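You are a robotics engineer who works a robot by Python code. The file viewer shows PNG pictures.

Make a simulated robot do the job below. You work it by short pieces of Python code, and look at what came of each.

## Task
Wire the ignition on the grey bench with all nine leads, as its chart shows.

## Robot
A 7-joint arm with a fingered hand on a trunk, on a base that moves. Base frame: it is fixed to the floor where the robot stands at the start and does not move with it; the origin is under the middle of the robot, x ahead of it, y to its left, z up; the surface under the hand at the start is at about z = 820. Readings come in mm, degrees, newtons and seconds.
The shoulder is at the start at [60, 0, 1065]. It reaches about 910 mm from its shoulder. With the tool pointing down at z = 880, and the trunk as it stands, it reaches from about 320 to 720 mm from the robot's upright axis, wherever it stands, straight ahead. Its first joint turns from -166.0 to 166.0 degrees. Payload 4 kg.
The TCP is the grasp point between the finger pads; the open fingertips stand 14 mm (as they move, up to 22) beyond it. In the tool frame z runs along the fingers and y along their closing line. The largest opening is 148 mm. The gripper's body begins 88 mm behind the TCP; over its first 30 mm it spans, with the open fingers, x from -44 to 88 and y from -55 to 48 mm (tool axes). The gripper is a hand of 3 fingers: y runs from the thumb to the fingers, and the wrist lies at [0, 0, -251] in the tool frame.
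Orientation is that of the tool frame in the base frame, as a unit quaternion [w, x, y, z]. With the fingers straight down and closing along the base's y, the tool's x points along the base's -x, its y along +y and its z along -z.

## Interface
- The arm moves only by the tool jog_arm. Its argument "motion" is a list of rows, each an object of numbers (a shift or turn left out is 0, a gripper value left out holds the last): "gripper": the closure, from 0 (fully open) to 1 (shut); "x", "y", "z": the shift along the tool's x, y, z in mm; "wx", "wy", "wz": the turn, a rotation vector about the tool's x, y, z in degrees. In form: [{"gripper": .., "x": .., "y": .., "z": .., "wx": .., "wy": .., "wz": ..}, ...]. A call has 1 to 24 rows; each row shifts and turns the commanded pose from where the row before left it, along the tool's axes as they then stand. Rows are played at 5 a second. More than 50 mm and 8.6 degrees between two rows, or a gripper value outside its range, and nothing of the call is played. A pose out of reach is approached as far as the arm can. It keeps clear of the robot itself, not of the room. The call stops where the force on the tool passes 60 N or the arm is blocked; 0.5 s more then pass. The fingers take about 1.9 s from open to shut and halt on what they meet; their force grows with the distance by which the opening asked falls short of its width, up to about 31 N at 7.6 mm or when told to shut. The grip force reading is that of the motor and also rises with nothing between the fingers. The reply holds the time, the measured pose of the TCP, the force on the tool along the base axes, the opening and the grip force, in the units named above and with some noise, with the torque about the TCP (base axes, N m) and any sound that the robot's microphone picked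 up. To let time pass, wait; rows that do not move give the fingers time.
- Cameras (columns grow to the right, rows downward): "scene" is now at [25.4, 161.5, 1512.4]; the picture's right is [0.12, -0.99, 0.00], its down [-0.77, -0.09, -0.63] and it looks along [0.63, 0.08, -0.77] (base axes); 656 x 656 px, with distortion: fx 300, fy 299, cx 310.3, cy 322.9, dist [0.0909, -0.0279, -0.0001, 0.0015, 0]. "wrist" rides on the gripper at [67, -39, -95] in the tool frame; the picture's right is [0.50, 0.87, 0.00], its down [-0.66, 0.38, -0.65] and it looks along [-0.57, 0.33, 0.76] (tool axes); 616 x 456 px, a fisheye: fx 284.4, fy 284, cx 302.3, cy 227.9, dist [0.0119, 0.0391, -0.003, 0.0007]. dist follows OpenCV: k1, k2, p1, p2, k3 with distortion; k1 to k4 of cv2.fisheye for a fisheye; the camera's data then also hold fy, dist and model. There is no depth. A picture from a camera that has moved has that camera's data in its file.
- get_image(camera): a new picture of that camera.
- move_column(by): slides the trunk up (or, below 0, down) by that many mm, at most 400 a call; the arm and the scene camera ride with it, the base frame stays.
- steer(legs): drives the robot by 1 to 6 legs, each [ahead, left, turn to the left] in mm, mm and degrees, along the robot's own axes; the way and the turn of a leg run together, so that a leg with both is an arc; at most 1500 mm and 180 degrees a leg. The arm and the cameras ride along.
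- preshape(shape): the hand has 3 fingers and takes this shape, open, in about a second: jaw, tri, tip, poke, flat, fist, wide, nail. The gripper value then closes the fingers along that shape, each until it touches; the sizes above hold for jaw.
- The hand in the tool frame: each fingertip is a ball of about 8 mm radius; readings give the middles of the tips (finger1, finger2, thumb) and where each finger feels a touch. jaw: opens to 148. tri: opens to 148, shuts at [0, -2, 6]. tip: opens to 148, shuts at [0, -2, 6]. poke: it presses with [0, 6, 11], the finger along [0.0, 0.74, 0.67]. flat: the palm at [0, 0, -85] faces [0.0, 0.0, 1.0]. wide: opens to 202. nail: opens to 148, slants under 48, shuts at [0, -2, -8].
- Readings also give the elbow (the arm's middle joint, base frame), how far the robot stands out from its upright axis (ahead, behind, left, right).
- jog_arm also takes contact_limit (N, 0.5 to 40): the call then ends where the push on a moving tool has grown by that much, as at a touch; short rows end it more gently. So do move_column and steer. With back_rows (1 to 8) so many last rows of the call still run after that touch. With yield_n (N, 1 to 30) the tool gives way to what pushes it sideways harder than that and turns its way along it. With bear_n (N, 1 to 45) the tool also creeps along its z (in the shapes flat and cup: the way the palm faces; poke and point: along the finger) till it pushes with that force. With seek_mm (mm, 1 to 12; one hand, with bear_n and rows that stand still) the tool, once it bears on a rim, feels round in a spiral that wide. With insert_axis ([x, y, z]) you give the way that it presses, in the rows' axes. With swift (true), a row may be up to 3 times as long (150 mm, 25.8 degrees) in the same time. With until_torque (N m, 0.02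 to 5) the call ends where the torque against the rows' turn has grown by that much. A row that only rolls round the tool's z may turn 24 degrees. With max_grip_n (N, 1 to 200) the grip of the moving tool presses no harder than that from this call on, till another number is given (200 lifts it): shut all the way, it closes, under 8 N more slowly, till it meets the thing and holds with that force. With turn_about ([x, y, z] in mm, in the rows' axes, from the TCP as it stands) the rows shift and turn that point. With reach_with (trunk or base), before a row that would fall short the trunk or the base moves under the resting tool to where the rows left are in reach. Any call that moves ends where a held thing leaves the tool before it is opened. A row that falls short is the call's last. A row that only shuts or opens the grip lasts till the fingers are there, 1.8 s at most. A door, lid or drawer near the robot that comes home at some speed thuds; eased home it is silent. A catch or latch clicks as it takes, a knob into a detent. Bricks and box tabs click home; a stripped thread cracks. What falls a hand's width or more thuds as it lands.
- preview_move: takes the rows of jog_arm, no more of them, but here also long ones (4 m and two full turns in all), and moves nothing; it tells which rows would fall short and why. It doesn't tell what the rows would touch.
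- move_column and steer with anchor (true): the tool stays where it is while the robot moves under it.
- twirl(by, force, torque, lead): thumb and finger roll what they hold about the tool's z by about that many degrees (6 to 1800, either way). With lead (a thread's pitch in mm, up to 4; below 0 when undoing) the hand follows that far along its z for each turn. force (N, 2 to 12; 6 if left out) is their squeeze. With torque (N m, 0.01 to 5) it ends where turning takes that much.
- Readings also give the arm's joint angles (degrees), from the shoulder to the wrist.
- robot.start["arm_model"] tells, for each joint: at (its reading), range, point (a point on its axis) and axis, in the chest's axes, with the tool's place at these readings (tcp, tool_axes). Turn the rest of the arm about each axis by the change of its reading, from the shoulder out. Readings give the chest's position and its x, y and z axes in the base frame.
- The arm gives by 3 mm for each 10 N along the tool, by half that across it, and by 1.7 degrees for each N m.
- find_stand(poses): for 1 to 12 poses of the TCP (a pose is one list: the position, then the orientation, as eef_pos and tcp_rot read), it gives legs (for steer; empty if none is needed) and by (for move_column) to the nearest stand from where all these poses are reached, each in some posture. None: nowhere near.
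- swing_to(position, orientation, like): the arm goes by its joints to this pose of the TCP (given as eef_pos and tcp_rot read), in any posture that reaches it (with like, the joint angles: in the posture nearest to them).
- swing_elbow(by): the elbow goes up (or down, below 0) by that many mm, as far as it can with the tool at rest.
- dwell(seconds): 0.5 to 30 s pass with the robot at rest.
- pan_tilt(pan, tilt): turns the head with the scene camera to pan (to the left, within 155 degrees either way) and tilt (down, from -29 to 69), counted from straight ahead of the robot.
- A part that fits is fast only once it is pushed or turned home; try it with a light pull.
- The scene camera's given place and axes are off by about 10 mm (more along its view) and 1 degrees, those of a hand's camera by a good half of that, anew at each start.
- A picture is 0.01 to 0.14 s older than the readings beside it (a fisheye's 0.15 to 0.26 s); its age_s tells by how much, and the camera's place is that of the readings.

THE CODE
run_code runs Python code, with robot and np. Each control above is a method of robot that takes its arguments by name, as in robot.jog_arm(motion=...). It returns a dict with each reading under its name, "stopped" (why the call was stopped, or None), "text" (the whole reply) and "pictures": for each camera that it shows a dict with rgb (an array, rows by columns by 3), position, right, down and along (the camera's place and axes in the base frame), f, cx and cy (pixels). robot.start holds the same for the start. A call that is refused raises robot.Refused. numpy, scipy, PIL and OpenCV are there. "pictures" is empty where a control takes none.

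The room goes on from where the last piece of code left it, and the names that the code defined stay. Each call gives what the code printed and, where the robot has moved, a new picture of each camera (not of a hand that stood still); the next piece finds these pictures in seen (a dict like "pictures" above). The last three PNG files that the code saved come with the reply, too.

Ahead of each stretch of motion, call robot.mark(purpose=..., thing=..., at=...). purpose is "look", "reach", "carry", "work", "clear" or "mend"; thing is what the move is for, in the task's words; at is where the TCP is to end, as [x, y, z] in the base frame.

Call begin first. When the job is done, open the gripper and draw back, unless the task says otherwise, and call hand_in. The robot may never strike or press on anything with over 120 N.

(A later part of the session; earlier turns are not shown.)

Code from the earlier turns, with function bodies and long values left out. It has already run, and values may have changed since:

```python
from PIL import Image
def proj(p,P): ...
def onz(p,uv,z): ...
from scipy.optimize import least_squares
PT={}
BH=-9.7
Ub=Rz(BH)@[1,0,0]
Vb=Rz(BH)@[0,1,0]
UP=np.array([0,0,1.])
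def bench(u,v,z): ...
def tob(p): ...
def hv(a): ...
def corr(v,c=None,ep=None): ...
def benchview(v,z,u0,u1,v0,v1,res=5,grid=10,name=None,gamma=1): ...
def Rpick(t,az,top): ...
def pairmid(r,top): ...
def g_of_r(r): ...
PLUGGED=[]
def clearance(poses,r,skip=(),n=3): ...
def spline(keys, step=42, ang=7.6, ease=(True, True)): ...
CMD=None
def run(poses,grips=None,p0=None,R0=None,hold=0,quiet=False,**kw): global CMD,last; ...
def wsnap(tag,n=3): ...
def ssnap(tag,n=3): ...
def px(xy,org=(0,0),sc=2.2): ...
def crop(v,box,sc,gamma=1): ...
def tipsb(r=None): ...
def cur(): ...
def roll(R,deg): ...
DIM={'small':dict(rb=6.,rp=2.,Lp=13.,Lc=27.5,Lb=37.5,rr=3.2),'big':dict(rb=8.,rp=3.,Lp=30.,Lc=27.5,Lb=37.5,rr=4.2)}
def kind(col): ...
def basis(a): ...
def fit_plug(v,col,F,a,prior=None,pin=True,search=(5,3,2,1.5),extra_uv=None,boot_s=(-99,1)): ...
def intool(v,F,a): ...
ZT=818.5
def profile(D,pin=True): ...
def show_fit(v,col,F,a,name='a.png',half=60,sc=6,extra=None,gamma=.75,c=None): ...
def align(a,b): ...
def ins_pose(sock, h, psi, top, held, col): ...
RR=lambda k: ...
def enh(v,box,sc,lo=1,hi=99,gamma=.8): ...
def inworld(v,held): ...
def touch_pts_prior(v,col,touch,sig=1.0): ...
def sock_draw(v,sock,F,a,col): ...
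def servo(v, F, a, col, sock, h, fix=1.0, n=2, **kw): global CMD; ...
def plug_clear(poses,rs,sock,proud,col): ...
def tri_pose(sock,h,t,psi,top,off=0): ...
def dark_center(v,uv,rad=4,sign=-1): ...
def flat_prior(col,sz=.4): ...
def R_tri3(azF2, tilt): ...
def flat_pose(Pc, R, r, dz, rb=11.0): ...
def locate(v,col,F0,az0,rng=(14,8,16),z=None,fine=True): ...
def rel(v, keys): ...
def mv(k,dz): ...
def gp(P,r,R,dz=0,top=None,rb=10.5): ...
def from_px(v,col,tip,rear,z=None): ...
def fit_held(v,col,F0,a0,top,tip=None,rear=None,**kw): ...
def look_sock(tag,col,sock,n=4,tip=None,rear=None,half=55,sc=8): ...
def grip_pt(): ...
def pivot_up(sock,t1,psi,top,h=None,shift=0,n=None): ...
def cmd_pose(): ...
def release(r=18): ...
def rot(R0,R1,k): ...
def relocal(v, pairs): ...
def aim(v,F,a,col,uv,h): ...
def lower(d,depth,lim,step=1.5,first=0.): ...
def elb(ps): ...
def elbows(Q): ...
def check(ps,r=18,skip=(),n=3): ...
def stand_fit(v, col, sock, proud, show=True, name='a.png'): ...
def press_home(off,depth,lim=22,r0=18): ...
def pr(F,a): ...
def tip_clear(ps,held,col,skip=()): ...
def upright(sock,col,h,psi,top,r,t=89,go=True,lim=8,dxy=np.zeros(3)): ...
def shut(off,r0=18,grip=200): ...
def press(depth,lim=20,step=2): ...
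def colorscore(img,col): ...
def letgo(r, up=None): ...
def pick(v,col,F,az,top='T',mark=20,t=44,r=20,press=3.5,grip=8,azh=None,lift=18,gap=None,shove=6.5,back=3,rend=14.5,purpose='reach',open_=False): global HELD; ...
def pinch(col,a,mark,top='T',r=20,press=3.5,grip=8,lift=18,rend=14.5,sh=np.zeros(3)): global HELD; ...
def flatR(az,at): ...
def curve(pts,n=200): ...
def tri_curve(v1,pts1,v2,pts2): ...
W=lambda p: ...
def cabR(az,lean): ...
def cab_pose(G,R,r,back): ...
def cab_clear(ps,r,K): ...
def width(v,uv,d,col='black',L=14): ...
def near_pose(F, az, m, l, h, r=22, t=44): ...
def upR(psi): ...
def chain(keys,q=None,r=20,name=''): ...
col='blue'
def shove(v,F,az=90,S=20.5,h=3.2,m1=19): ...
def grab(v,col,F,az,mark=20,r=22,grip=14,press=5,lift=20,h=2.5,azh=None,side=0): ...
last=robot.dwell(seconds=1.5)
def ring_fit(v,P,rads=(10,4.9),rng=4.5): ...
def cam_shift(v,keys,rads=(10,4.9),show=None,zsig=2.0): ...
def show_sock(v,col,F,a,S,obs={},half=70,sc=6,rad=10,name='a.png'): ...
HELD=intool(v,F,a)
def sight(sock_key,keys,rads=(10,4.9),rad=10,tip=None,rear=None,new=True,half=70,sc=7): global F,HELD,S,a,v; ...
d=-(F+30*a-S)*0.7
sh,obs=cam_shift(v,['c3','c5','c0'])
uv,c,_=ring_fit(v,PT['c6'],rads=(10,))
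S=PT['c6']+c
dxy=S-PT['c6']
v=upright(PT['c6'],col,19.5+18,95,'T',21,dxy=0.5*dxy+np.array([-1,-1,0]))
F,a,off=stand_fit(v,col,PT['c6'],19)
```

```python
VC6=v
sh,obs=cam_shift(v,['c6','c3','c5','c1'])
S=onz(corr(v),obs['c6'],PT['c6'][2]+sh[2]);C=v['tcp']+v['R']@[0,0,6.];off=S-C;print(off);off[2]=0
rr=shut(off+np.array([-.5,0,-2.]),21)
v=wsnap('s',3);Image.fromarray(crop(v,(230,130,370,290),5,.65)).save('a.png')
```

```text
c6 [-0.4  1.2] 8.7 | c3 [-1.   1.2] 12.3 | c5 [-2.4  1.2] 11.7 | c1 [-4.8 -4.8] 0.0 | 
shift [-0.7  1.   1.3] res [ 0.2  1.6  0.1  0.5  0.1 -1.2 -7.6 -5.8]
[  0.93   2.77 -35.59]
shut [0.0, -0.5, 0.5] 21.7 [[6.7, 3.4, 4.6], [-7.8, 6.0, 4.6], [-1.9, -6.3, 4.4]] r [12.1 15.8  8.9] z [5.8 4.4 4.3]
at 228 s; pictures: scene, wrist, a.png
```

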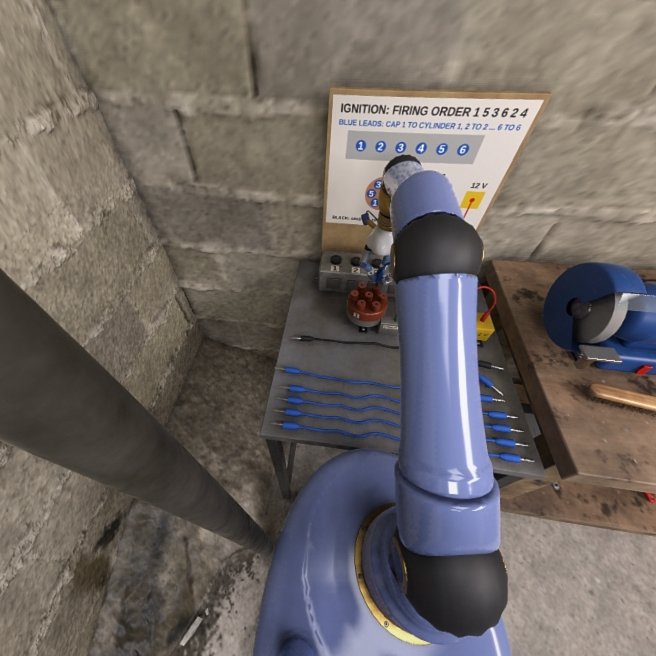

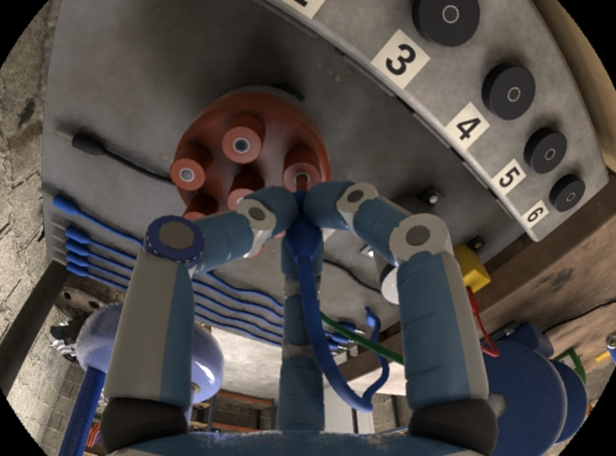

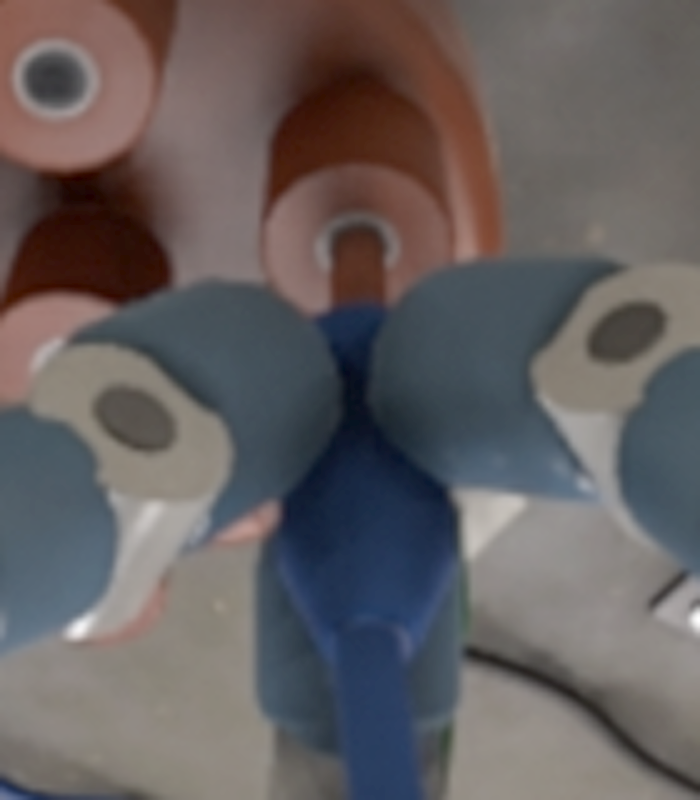

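```python
press(28,lim=20,step=2.5)
v=wsnap('s',3);Image.fromarray(crop(v,(230,130,370,290),5,.65)).save('a.png')
```

```text
t 230.6 stop None p [790.9 198.2 943.5] F [-3.1, 2.8, 13.1] M [-0.02, -0.03, 0.0] w 14.3 ff 31.0 tips [[13.2, -0.8, 5.1], [-6.5, 11.7, 2.3], [-0.2, -8.8, 3.6]] q [-11, 46, -12, 64, 9, 70, 85] {'touch': [[8.8, 0.1, 3.9], [-4.3, 8.0, 3.4], [0.3, -5.1, 3.3]], 'heard': 'snap'}
   err [-0.9  0.6  7. ] [ 0.02 -0.38  0.09]
HEARD snap moved [ -0.5   1.5 -22.6]
at 231 s; pictures: scene, wrist, a.png
```

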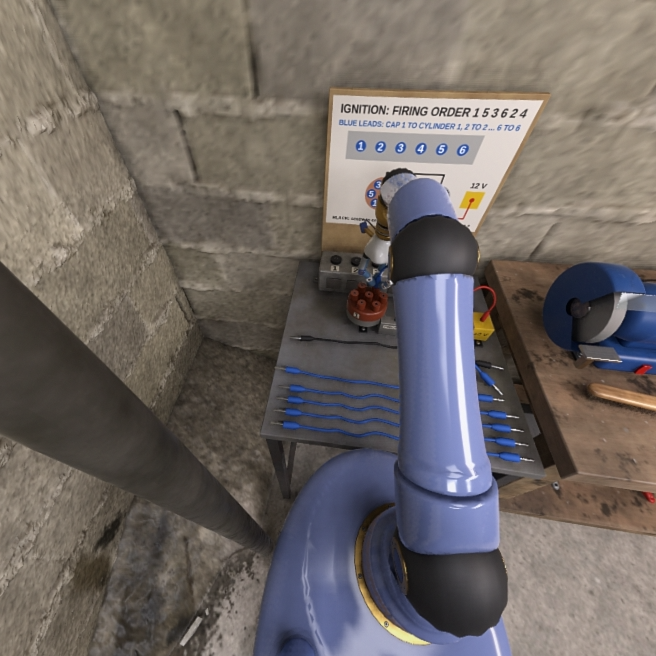

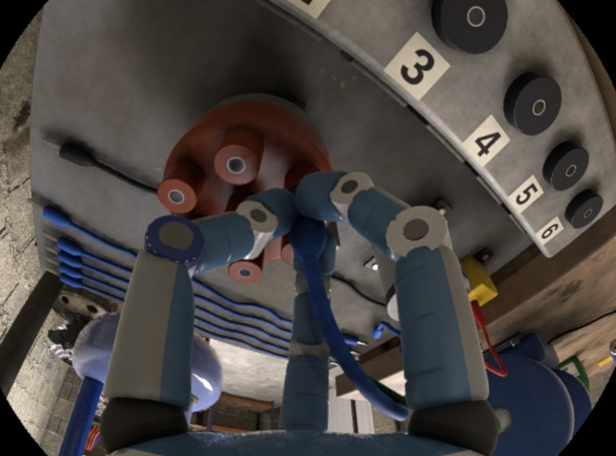

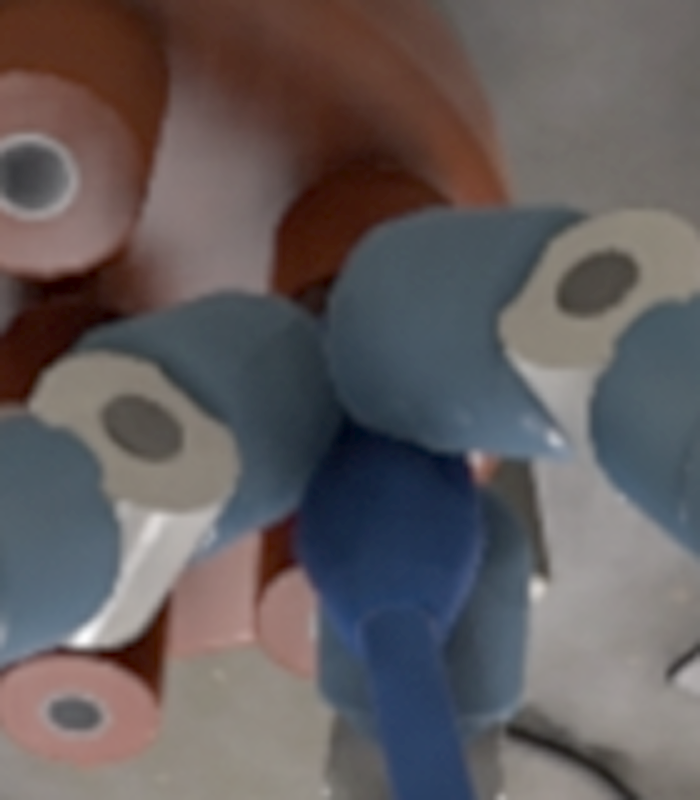

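```python
PLUGGED.append('c6')
s=ssnap('s',4);Image.fromarray(benchview(s,ZT+8,100,300,-300,-140,res=4,grid=10,gamma=.7)).save('b.png')
F,a,az=locate(s,'blue',bench(178,-245,ZT+8),-138,rng=(12,10,16))
for azh in (az,az+10,az+20):
    Rg=Rpick(44,BH+azh,'T');print(round(azh),clearance([(gp(F-20*a,22,Rg,-5,'T'),Rg)],15,skip=('table',)));check([(gp(F-20*a,22,Rg,0,'T'),Rg)])
```

```text
locate blue score 0.7 (58, 0.31) F [ 187.1 -240.   826.5] az -148.4 pitch 0.0
-148 [('plplus', (12.2, 0, 27)), ('coilb', (17.6, 0, 25)), ('twcoil', (26.9, 0, 28))]
n 1 q end [ 15.  57.  -0.  77. -31.  81. -33.   0.] qmin [ 15.  57.  -0.  77. -31.  81. -33.] qmax [ 15.  57.  -0.  77. -31.  81. -33.   0.] pole min 462.0 end 462.0 elbow [ 482.  126. 1218.]
[('table', (3.9, 0, 8)), ('plplus', (16.1, 0, 27)), ('coilb', (19.9, 0, 25))]
-138 [('coilb', (17.2, 0, 25)), ('plplus', (19.5, 0, 28)), ('twcoil', (26.3, 0, 28))]
n 1 q end [ 13.  53.  -1.  84. -36.  75. -35.   0.] qmin [ 13.  53.  -1.  84. -36.  75. -35.] qmax [ 13.  53.  -1.  84. -36.  75. -35.   0.] pole min 448.0 end 448.0 elbow [ 478.  139. 1235.]
[('table', (3.9, 0, 8)), ('coilb', (19.6, 0, 25)), ('plplus', (23.2, 0, 27))]
-128 [('coilb', (21.5, 0, 25)), ('plminus', (30.2, 0, 28)), ('twcoil', (34.4, 0, 28))]
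n 1 q end [ 11.  50.  -1.  91. -41.  68. -37.   0.] qmin [ 11.  50.  -1.  91. -41.  68. -37.] qmax [ 11.  50.  -1.  91. -41.  68. -37.   0.] pole min 434.0 end 434.0 elbow [ 472.  152. 1252.]
[('table', (3.9, 0, 8)), ('coilb', (23.7, 0, 25)), ('plminus', (34.1, 0, 28))]
at 231 s; pictures: b.png
```

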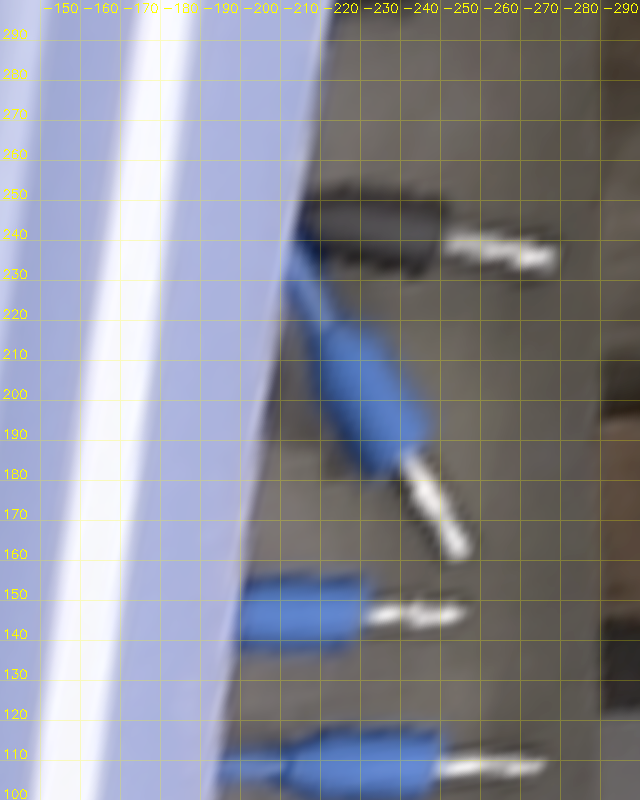

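```python
robot.mark(purpose='clear',thing='blue lead at cap tower 6',at=list(cur()[0]+[0,0,55]+25*Vb))
p0,R0=letgo(21)
Rg=Rpick(30,BH-135,'T');pH=gp(F-20*a,22,Rg,70,'T')
keys=[(p0,R0),(p0+[0,0,25],R0),(p0+[0,0,48]+14*Vb,R0),(p0+[0,0,58]+42*Vb-25*Ub,upR(105)),(bench(270,60,1000),upR(150)),(bench(185,-110,965),upR(205)),(pH,Rg)]
ps=spline(keys,step=42,ang=8);check(ps,22)
robot.mark(purpose='reach',thing='blue lead from cap 6, other plug',at=list(gp(F-20*a,22,Rg,0,'T')))
run(ps,[g_of_r(22)]*len(ps),p0,R0,hold=2)
v=wsnap('s',3);s=ssnap('s',3)
```

```text
n 21 q end [ 13.  38.  -8.  93. -25.  65. -51.   0.] qmin [-14.  12. -13.  59. -25.  53. -51.] qmax [ 16.  46.  -1. 115.   8.  77.  85.   0.] pole min 307.0 end 408.0 elbow [ 426.  161. 1309.]
[('plc6', (5.2, 0, 16)), ('twc3', (22.5, 0, 0)), ('twc2', (23.6, 0, 16))]
t 237.8 stop None p [553.9 -52.1 908.2] F [0.0, -0.6, -0.7] M [0.04, -0.01, -0.02] w 28.8 ff 0.1 tips [[19.0, 10.7, 5.5], [-19.0, 10.6, 5.8], [0.3, -22.3, 6.3]] q [13, 38, -8, 93, -24, 65, -51] {'mean force': [0.2, -0.39, -0.3]}
   err [ 1.2  1.7 -1.5] [0.37 0.19 0.04]
at 238 s; pictures: scene, wrist
```

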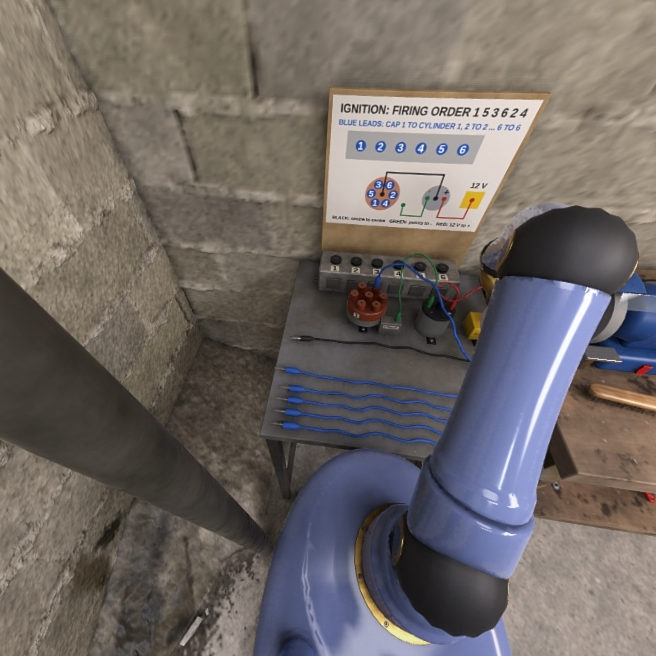

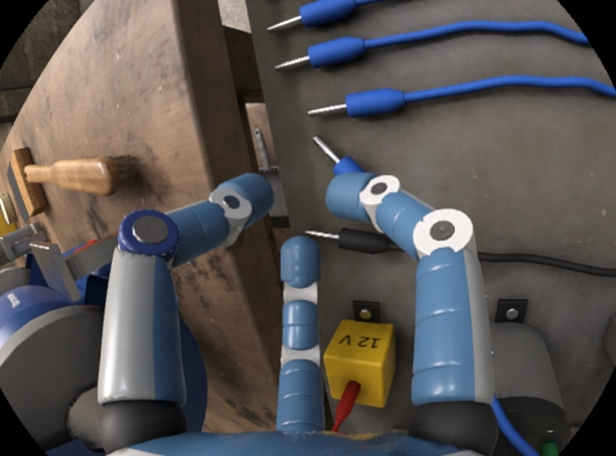

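```python
Image.fromarray(crop(v,(295,120,395,200),9,.7)).save('a.png')
print(tob(corr(v)['position']),tob(corr(s)['position']))
Image.fromarray(benchview(v,ZT+8,100,300,-300,-140,res=4,grid=10,gamma=.7)).save('b.png')
```

```text
[ 159.45 -173.63 1010.95] [-222.71  162.11 1499.6 ]
at 238 s; pictures: a.png, b.png
```

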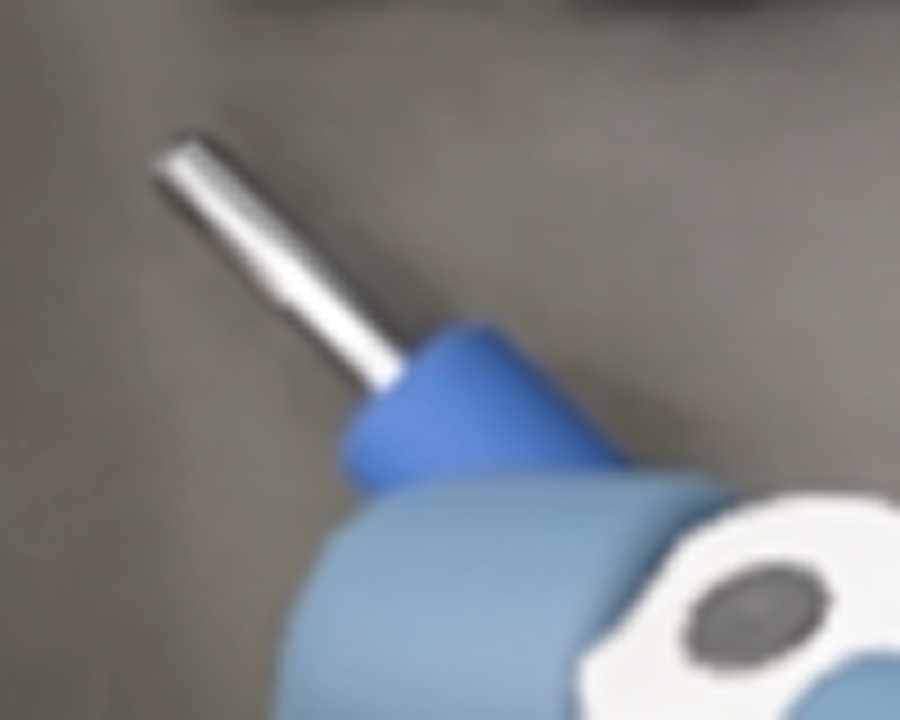

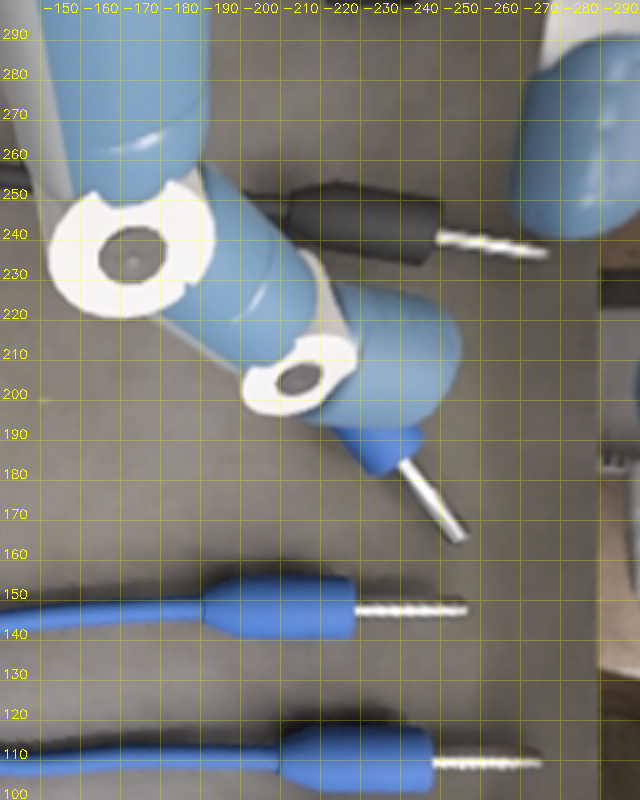

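```python
az=-138;pit=14;a=hv(BH+az)*np.cos(np.radians(pit))-UP*np.sin(np.radians(pit));F=bench(184.7,-239.6,829);r=22
Rg=Rpick(42,BH-140,'T');C=F-19.5*a
p0,R0=CMD;keys=[(p0,R0),(gp(C,r,Rg,35,'T'),Rg),(gp(C,r,Rg,13,'T'),Rg)]
ps=spline(keys,step=25,ang=7);check(ps,r)
run(ps,None,p0,R0,hold=2)
v=wsnap('s',3);s=ssnap('s',3);show_fit(v,col,F,a,half=90,sc=4,gamma=.6);print(tipsb())
```

```text
n 4 q end [  7.  51. -11.  87. -27.  71. -41.   0.] qmin [  7.  40. -11.  87. -27.  67. -49.] qmax [ 11.  51.  -9.  92. -25.  72. -41.   0.] pole min 410.0 end 426.0 elbow [ 481.  165. 1249.]
[('table', (15.5, 3, 8)), ('coilb', (34.1, 3, 25)), ('plplus', (39.3, 3, 26))]
t 239.0 stop None p [550.7 -49.4 852.6] F [0.7, -0.5, -0.2] M [0.0, 0.01, -0.02] w 28.8 ff 0.1 tips [[19.0, 10.7, 5.5], [-19.0, 10.6, 5.8], [0.3, -22.3, 6.3]] q [7, 51, -11, 86, -27, 71, -41] {'mean force': [-0.23, -0.34, -0.6]}
   err [ 1.1 -0.8 -1.3] [0.1  0.13 0.06]
box (np.int64(223), np.int64(110), np.int64(403), np.int64(290)) sc 4
[array([ 187.8, -212.9,  841.4]), array([ 212.1, -242.1,  841.1]), array([ 180.7, -243.3,  862.9])]
at 239 s; pictures: scene, wrist, a.png
```

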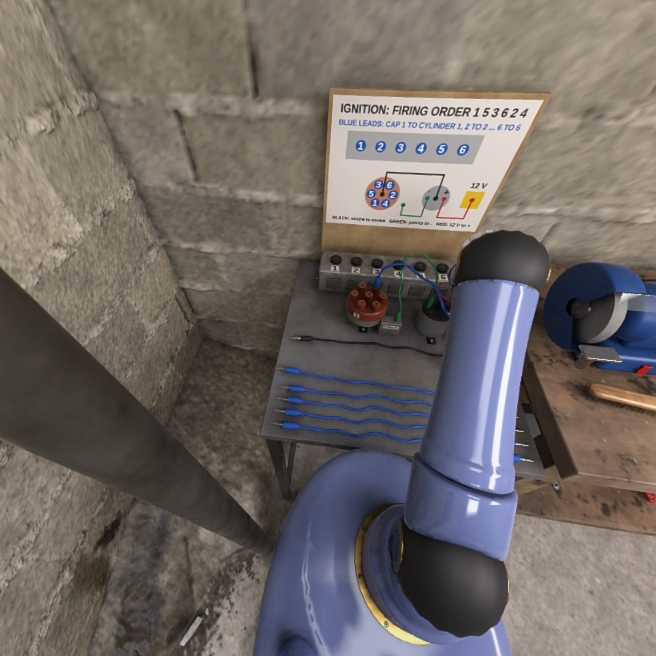

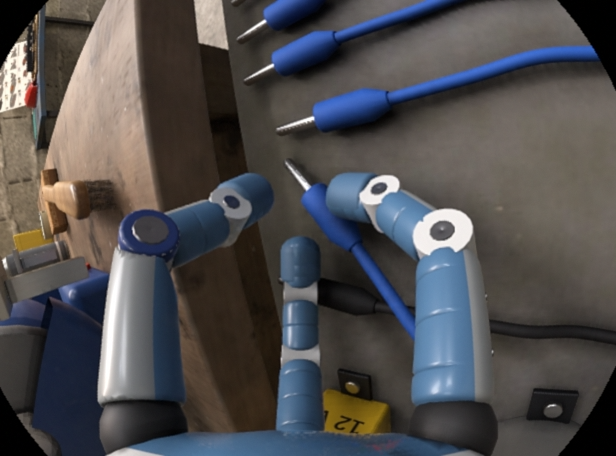

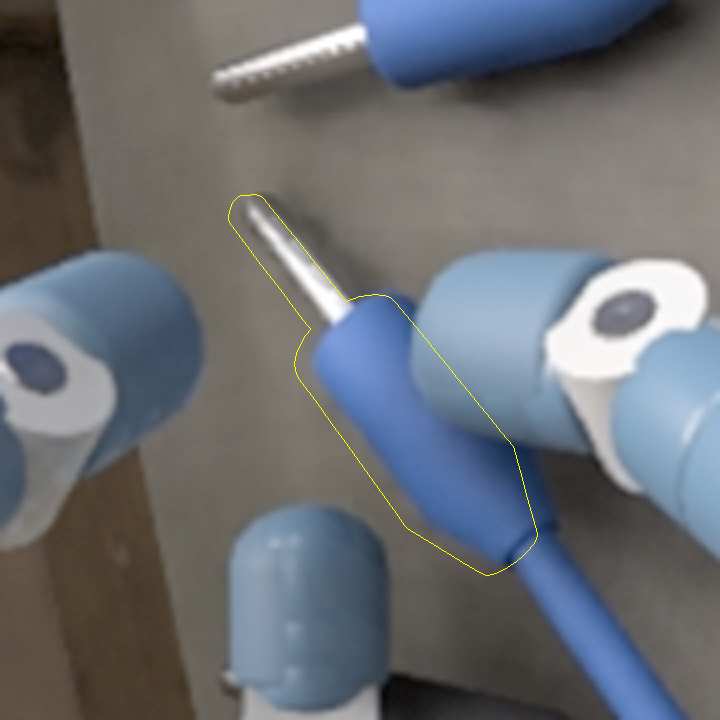

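```python
def rest_fit(v,col,F,a,search=(5,3,2,1.5),**kw):
    pr=lambda F,a:np.array([(min((F+29*a)[2]-3,F[2]-8*np.sqrt(1-a[2]**2))-ZT)/.5,min(0,-a[2])/.02])
    F,a,info=fit_plug(v,col,F,a,pr,search=search,**kw);az=(np.degrees(np.arctan2(a[1],a[0]))-BH+180)%360-180
    print(info,'F',tob(F).round(1),'az',round(az,1),'pitch',np.degrees(-np.arcsin(a[2])).round(1),'mid z',(F-19*a)[2].round(1));return F,a,az
F,a,az=rest_fit(v,col,F,a);show_fit(v,col,F,a,half=90,sc=4,gamma=.6)
```

```text
(90, 0.72) F [ 185.4 -235.8  830.4] az -132.0 pitch 18.3 mid z 836.3
box (np.int64(228), np.int64(110), np.int64(408), np.int64(290)) sc 4
at 239 s; pictures: a.png
```

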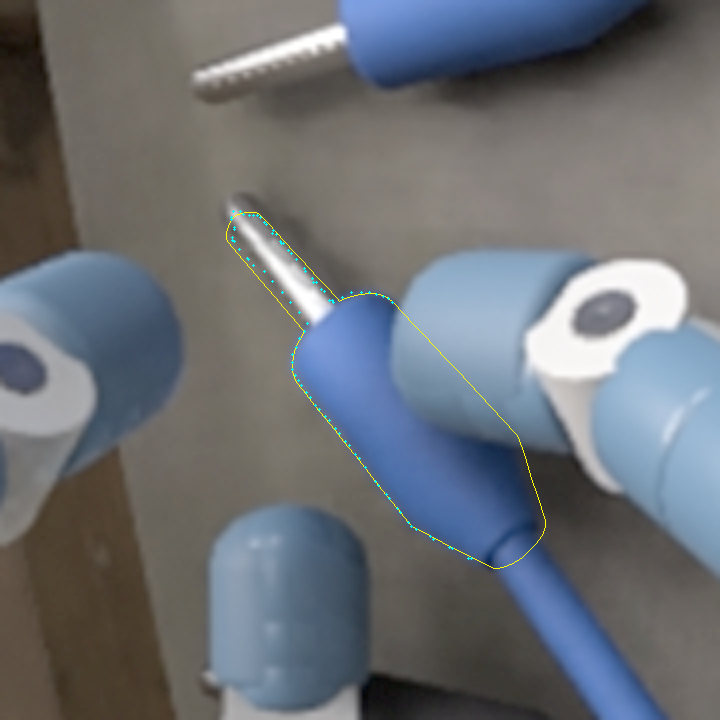

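```python
def ends_fit(v,col,tip,rear,F0,a0):
    q=corr(v);D=DIM[kind(col)];e=basis(a0)
    def un(x):
        a_=a0+x[3]*e[0]+x[4]*e[1];return F0+x[:3],a_/np.linalg.norm(a_)
    def f(x):
        F,a=un(x);return np.r_[(proj(q,F+D['Lp']*a)-tip)/.5,(proj(q,F-D['Lb']*a)-rear)/.5,(min((F+29*a)[2]-3,F[2]-8*np.sqrt(1-a[2]**2))-ZT)/.7,x[3:]/.3]
    F,a=un(least_squares(f,np.zeros(5)).x)
    return rest_fit(v,col,F,a,search=(2,1.5),extra_uv=[(D['Lp'],np.array(tip)),(-D['Lb'],np.array(rear))])
F,a,az=ends_fit(v,col,px((234,204),(228,110),4),px((514,546),(228,110),4),F,a);show_fit(v,col,F,a,half=90,sc=4,gamma=.6,name='b.png')
def grab2(v,col,F,a,azh,t=44,mark=20,r=22,grip=14,press=4.5,rend=14.5,zmax=834):
    global HELD
    Rg=Rpick(t,BH+azh,'T');C=F-mark*a;p0,R0=v['tcp'],v['R'];h0=(p0+R0@pairmid(r,'T'))[2]-ZT-10.5
    ps=([(gp(C,r,Rg,max(h0-2,10),'T'),Rg)] if h0>9 else [])+[(gp(C,r,Rg,min(4.5,h0),'T'),Rg)]
    run(ps,None,p0,R0,quiet=True);p0,R0=CMD
    run([(p0-[0,0,1.5*(i+1)],R0) for i in range(7)],contact_limit=3.5,quiet=True);tb=tipsb();print('touch',last['stopped'] is not None,last['force'],last.get('touch'),tb)
    if (tb[0][2]+tb[1][2])/2>zmax: print('TOO HIGH');return wsnap('high',3)
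    return pinch(col,a,mark-1.5,r=r,press=press,grip=grip,lift=0,rend=rend)
w=grab2(v,col,F,a,az-3,t=42,press=3.5,rend=15)
```

```text
(93, 0.77) F [ 184.7 -237.1  828.4] az -136.8 pitch 14.7 mid z 833.2
box (np.int64(228), np.int64(109), np.int64(408), np.int64(289)) sc 4
touch True [-1.5, -1.5, 3.1] [None, [-38.2, 26.5, -11.2], None] [array([ 186.5, -209.6,  832.9]), array([ 209.5, -239. ,  833.3]), array([ 179.3, -240. ,  854.4])]
shut [0.3, 0.1, 0.7] 14.0 [[7.9, 5.1, 2.3], [-7.2, 3.8, 2.6], [0.1, -8.4, 5.6]] [array([ 189.8, -214.9,  834.6]), array([ 205.5, -234.3,  835.1]), array([ 188. , -233.8,  846.4])]
box (np.int64(218), np.int64(124), np.int64(378), np.int64(284)) sc 5
at 242 s; pictures: scene, wrist, b.png, a.png
```

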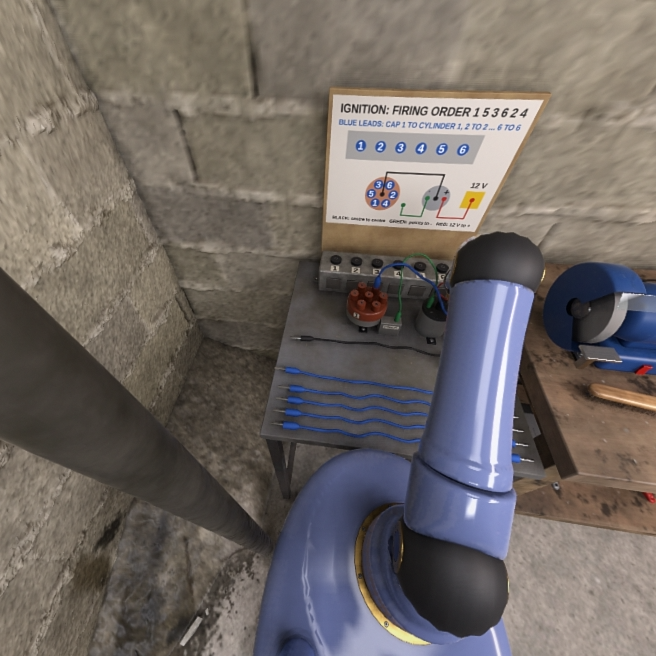

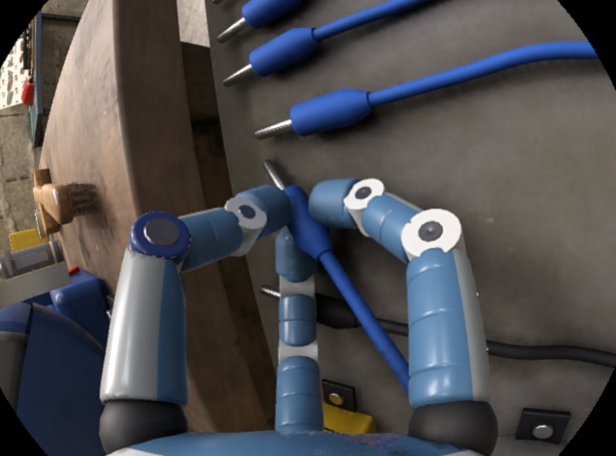

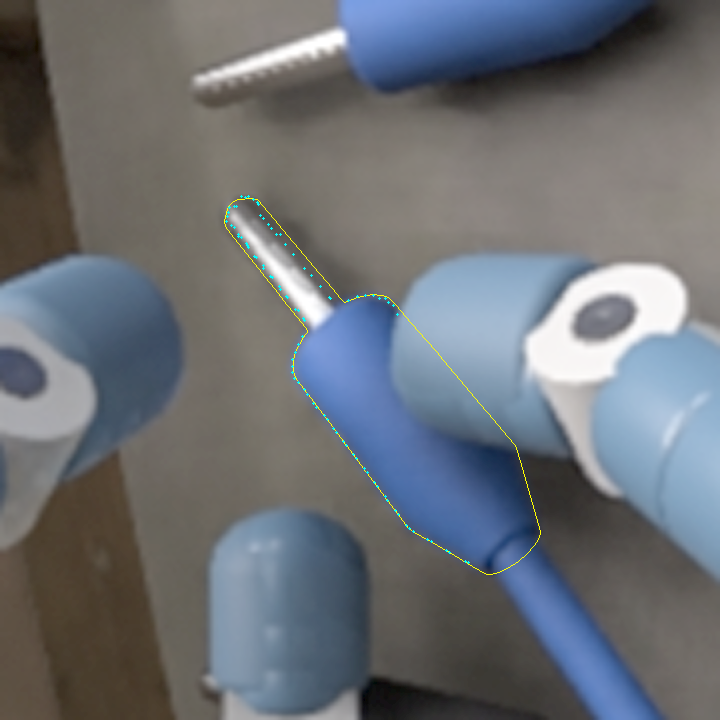

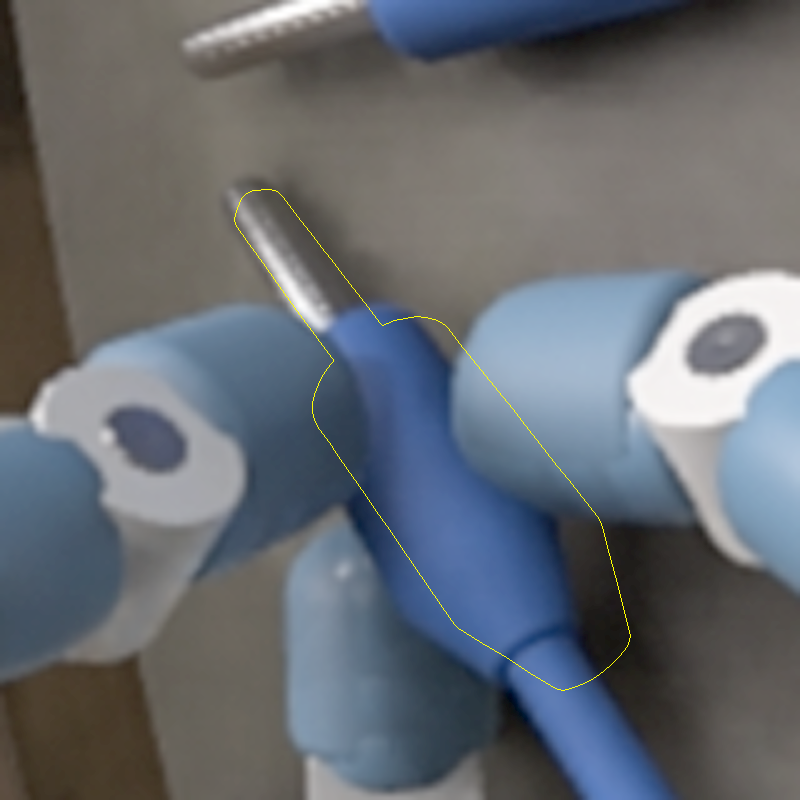

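```python
def touch_prior(v,col,top,sig=0.8,rtip=5.8):
    rb=DIM[kind(col)]['rb'];tips=[v['tcp']+v['R']@t for t in v['tips']];allt=v.get('all3',True)
    def f(F,a):
        d=[np.linalg.norm(np.cross(P-F,a)) for P in tips]
        return np.array([(d[0]-rb-rtip)/sig,(d[1]-rb-rtip)/sig,(d[0]-d[1])/0.7,(d[2]-rb-rtip-.7)/1.5*allt])
    return f
F,a=fit_held(w,col,*inworld(w,HELD),'T',tip=px((245,190),(218,124),5),rear=px((541,655),(218,124),5));HELD=intool(w,F,a);show_fit(w,col,F,a,half=80,sc=5,gamma=.6,name='b.png')
sock=PT['z6'];psi=212
p0,R0=CMD;p1,R1=ins_pose(sock,10,psi,'T',HELD,col)
keys=[(p0,R0),(p0+[0,0,25]+4*Ub,rot(R0,R1,.1)),(bench(235,-215,950),rot(R0,R1,.5)),(bench(330,-200,1050),rot(R0,R1,.9)),(bench(440,-170,1055),R1),(p1+[0,0,25]-8*Ub,R1),(p1,R1)]
ps=spline(keys,step=34,ang=7);check(ps,15);print(tip_clear(ps,HELD,col))
robot.mark(purpose='carry',thing='blue lead from cap 6 to cylinder 6',at=list(p1))
```

```text
(59, 0.62) F_tool [-0.6 -6.5 19.1] t 61.5 skew 1.9 marks [20.7, 19.4, 11.4] dist [12.9, 12.4, 12.9]
box (np.int64(212), np.int64(122), np.int64(372), np.int64(282)) sc 5
n 18 q end [ 23.  63.   8.  33.  17.  69. -56.   0.] qmin [  8.  27. -10.  33. -26.  61. -67.] qmax [ 35.  63.   9.  93.  19.  71. -41.   0.] pole min 412.0 end 495.0 elbow [ 480.   89. 1187.]
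[('table', (16.6, 0, 8)), ('board', (33.2, 17, 20)), ('well6', (39.4, 17, 0))]
[(10.0, 'well6', 17), (11.6, 'table', 0), (20.4, 'block', 17)]
at 242 s; pictures: b.png
```

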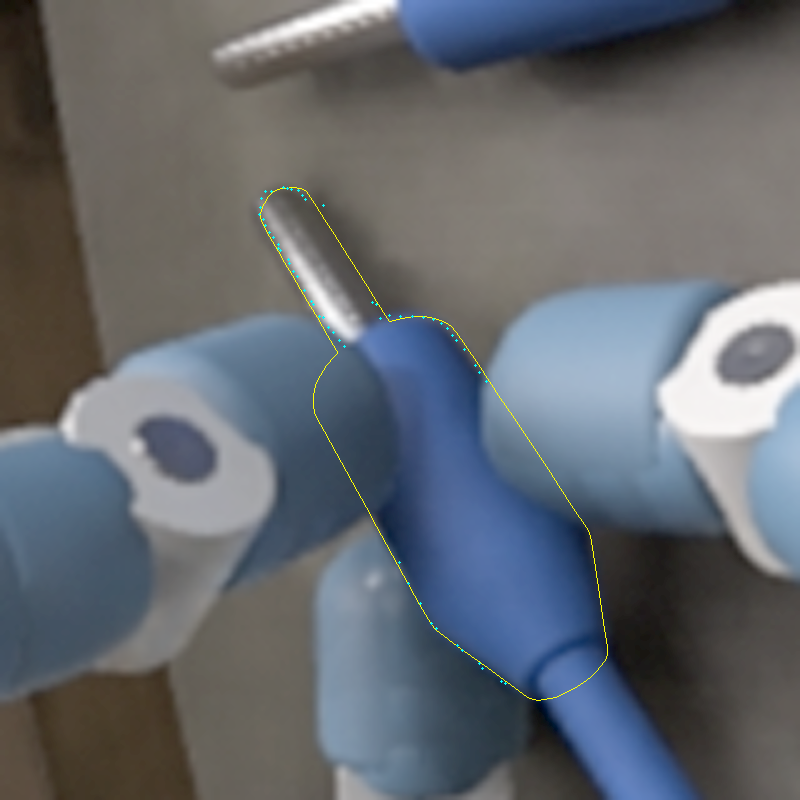

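```python
psi=195;p1,R1=ins_pose(sock,22,psi,'T',HELD,col)
keys=[(p0,R0),(p0+[0,0,25]+4*Ub,rot(R0,R1,.1)),(bench(235,-215,950),rot(R0,R1,.5)),(bench(330,-200,1050),rot(R0,R1,.9)),(bench(440,-170,1055),R1),(p1+[0,0,20]-8*Ub,R1),(p1,R1)]
ps=spline(keys,step=34,ang=7);check(ps,15)
run(ps,None,p0,R0,hold=2)
v=look_sock('z6',col,sock,half=80,sc=5)
```

```text
n 18 q end [ 20.  53.   4.  49.  17.  56. -40.   0.] qmin [  8.  24. -10.  49. -26.  56. -53.] qmax [ 31.  53.   4.  94.  19.  68. -39.   0.] pole min 401.0 end 467.0 elbow [ 466.  113. 1238.]
[('table', (16.0, 0, 8)), ('coilb', (38.8, 0, 25)), ('board', (45.5, 17, 20))]
t 246.5 stop None p [873.4 -13.4 985.1] F [0.5, -1.2, -0.3] M [-0.02, 0.0, 0.01] w 22.3 ff 14.3 tips [[12.7, 7.2, 3.0], [-11.6, 5.6, 3.2], [0.0, -12.2, 3.1]] q [20, 53, 4, 49, 17, 56, -40] {'mean force': [0.41, 0.18, -0.7], 'touch': [[7.7, 4.6, 2.6], [-7.6, 4.3, 2.7], [0.1, -6.6, 4.9]]}
   err [ 1.2  2.5 -0.2] [0.09 0.04 0.65]
box (np.int64(190), np.int64(90), np.int64(350), np.int64(250)) sc 5
at 247 s; pictures: scene, wrist, a.png
```

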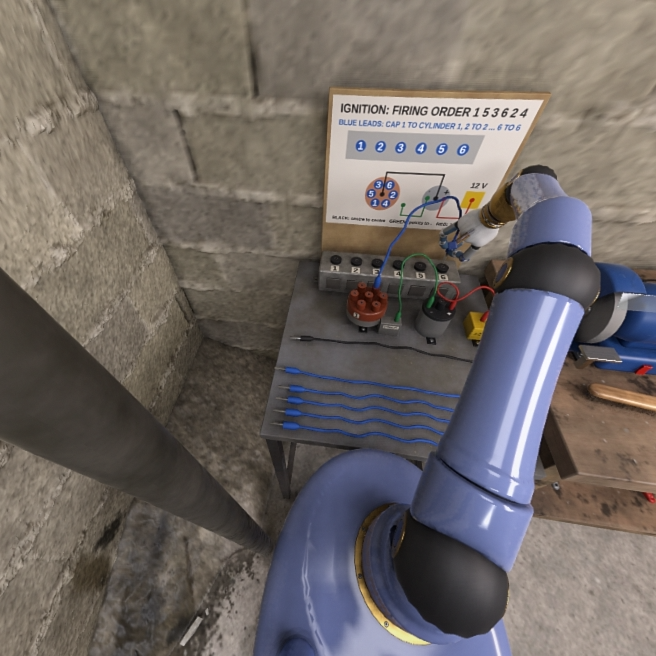

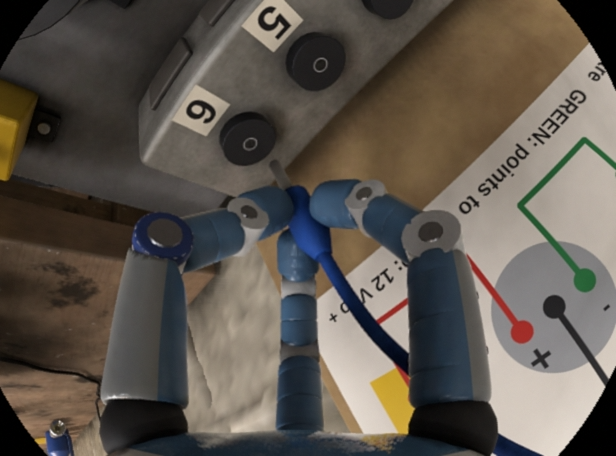

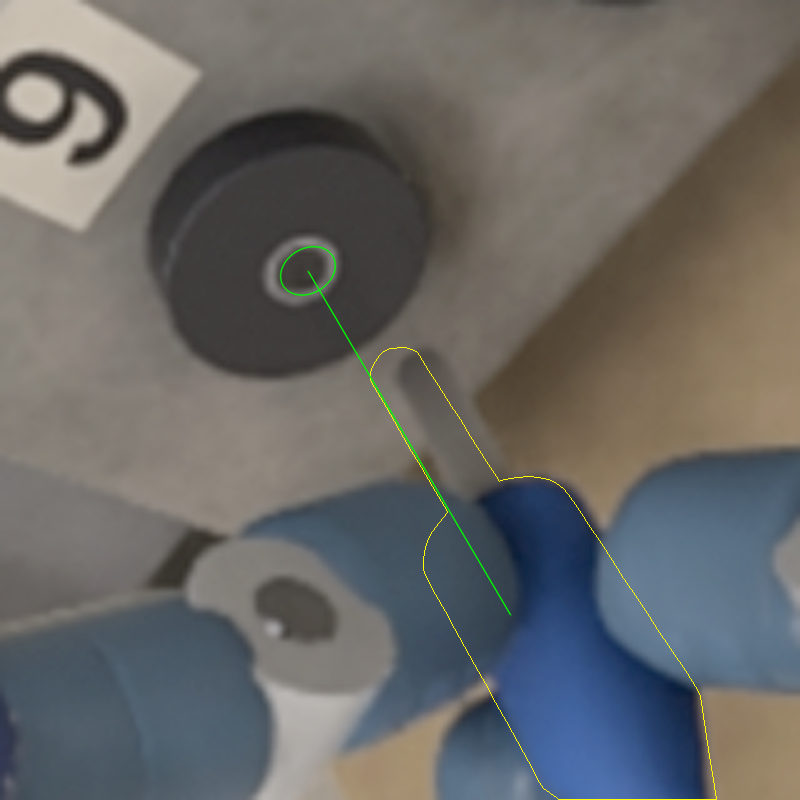

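```python
sight('z6',['z6','z5'],rads=(4.8,3.4),rad=17,tip=px((418,360),(190,90),5),rear=(322,257),new=False,half=90,sc=5)
```

```text
z6 [-0.9 -0.2] 14.9 | z5 [-1.2 -0.3] 16.6 | 
shift [-0.8 -0.3 -0.4] res [-0.2 -0.1  0.2  0.1]
(70, 0.37) F_tool [-0.5 -5.3 19.4] t 65.3 skew 1.2 marks [20.4, 19.1, 12.0] dist [13.5, 12.0, 13.1]
tip-S [ 4.9  3.8 22.6] [ 0.06  0.02 -1.  ]
box (np.int64(180), np.int64(80), np.int64(360), np.int64(260)) 5
at 247 s; pictures: a.png
```

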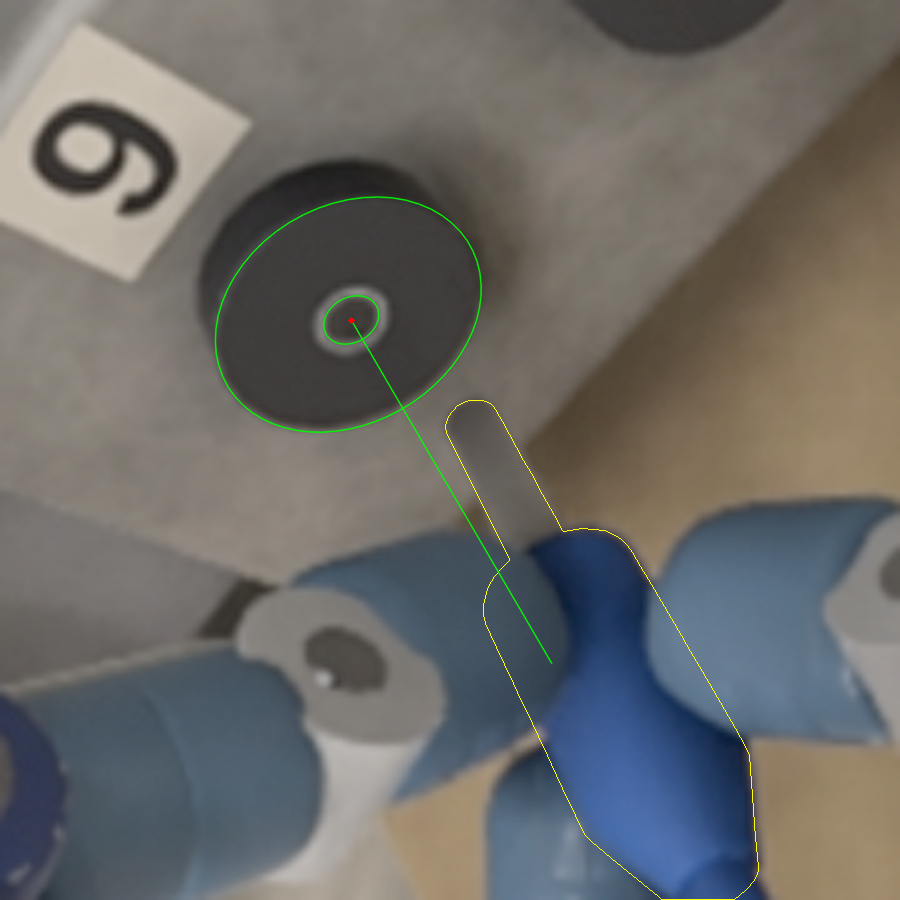

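```python
robot.mark(purpose='work',thing='blue lead into cylinder 6',at=list(v['tcp']-[0,0,52]))
servo(v,F,a,col,S,4,fix=.9,n=3,hold=2)
sight('z6',['z6','z5'],rads=(4.8,3.4),rad=17)
```

```text
t 247.8 stop None p [869.5 -17.1 966.7] F [-0.1, 0.4, -0.2] M [0.02, -0.02, 0.03] w 22.2 ff 14.4 tips [[12.7, 7.2, 3.0], [-11.6, 5.6, 3.2], [0.0, -12.2, 3.1]] q [18, 56, 2, 46, 14, 58, -38] {'mean force': [0.16, -0.11, -0.29], 'touch': [[8.6, 5.9, 2.1], [-6.9, 4.4, 3.3], [0.0, -6.8, 5.2]]}
   err [-1.8 -0.8 -0. ] [-0.15 -0.03 -0.39]
z6 [-1.5 -0.2] 12.3 | z5 [-1.6 -0.3] 16.6 | 
shift [-1.3 -0.3 -0.4] res [-0.1 -0.1  0.1  0.1]
(52, 0.42) F_tool [-0.4 -4.9 19.1] t 66.0 skew 1.8 marks [20.0, 18.4, 11.6] dist [13.3, 12.2, 13.2]
tip-S [-0.5 -1.2  4.4] [ 0.02 -0.01 -1.  ]
box (np.int64(212), np.int64(107), np.int64(352), np.int64(247)) 7
at 248 s; pictures: scene, wrist, a.png
```

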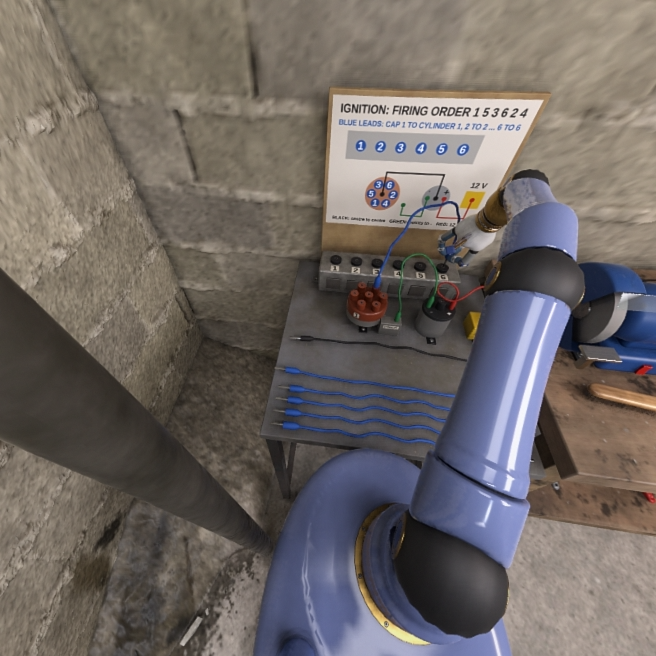

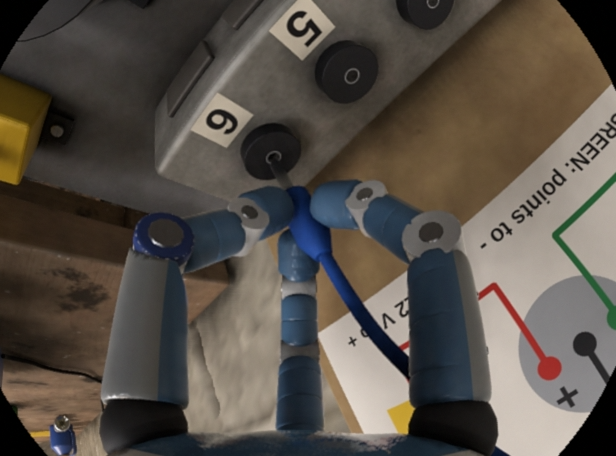

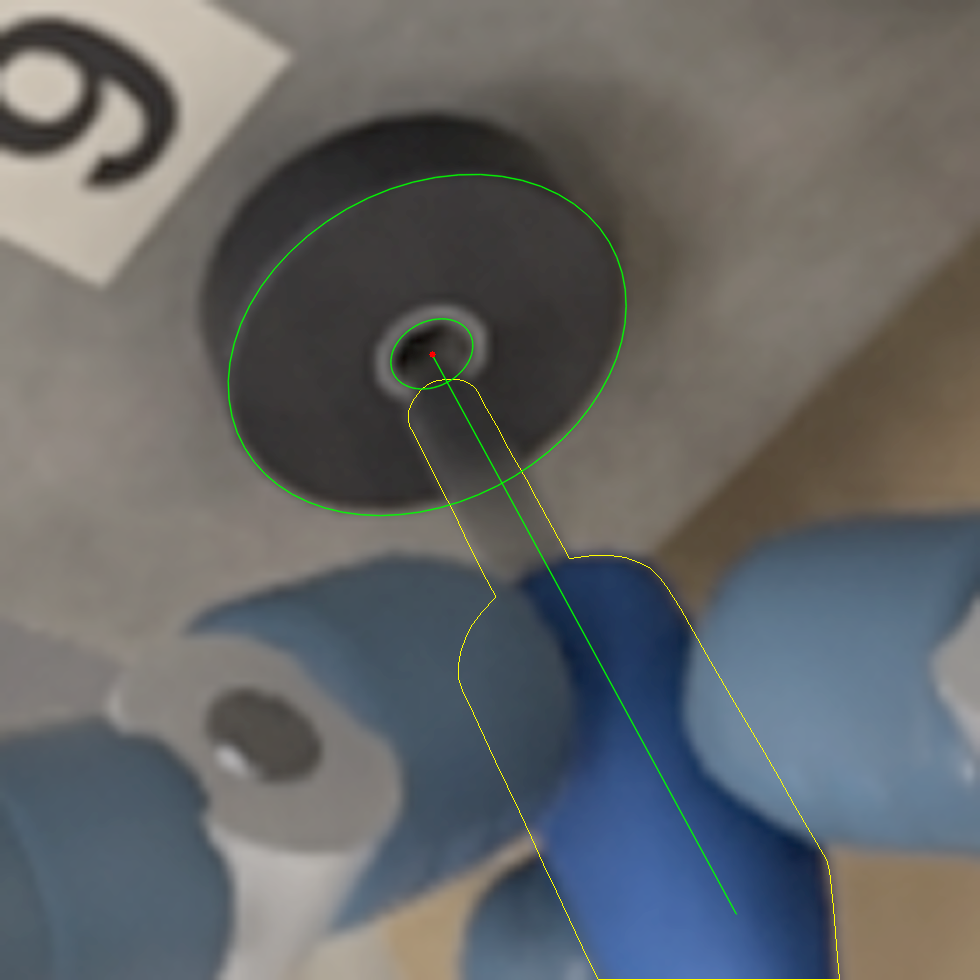

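```python
d=-(F+30*a-S)*0.7;d[2]=0
lower(d,30,4,step=2)
v=wsnap('s',4);F,a=inworld(v,HELD);print((F+30*a-S).round(1));show_sock(v,col,F,a,S,{},half=70,sc=7,rad=17)
```

```text
t 250.4 stop stopped in row 10: the force on the tool changed by as much as was asked; the commanded pose now lies on the row's line, as far along as the tool got p [870.5 -15.1 951.5] F [-0.6, -0.6, -0.1] M [0.02, 0.03, 0.01] w 21.5 ff 14.1 tips [[12.7, 7.2, 3.0], [-11.6, 5.6, 3.2], [0.0, -12.2, 3.1]] q [18, 56, 2, 48, 15, 56, -38] {'touch': [[7.4, 6.0, 2.0], [-7.0, 3.8, 3.1], [-0.2, -6.7, 5.1]], 'stopped in row 10': "the force on the tool changed by as much as was asked; the commanded pose now lies on the row's line, as far along as the tool got"}
   err [ 0.6  0.5 14.6] [ 0.04  0.14 -0.  ]
moved [  0.8   1.4 -15.3]
[  0.4   0.9 -10.9]
box (np.int64(215), np.int64(117), np.int64(355), np.int64(257)) 7
at 250 s; pictures: scene, wrist, a.png
```

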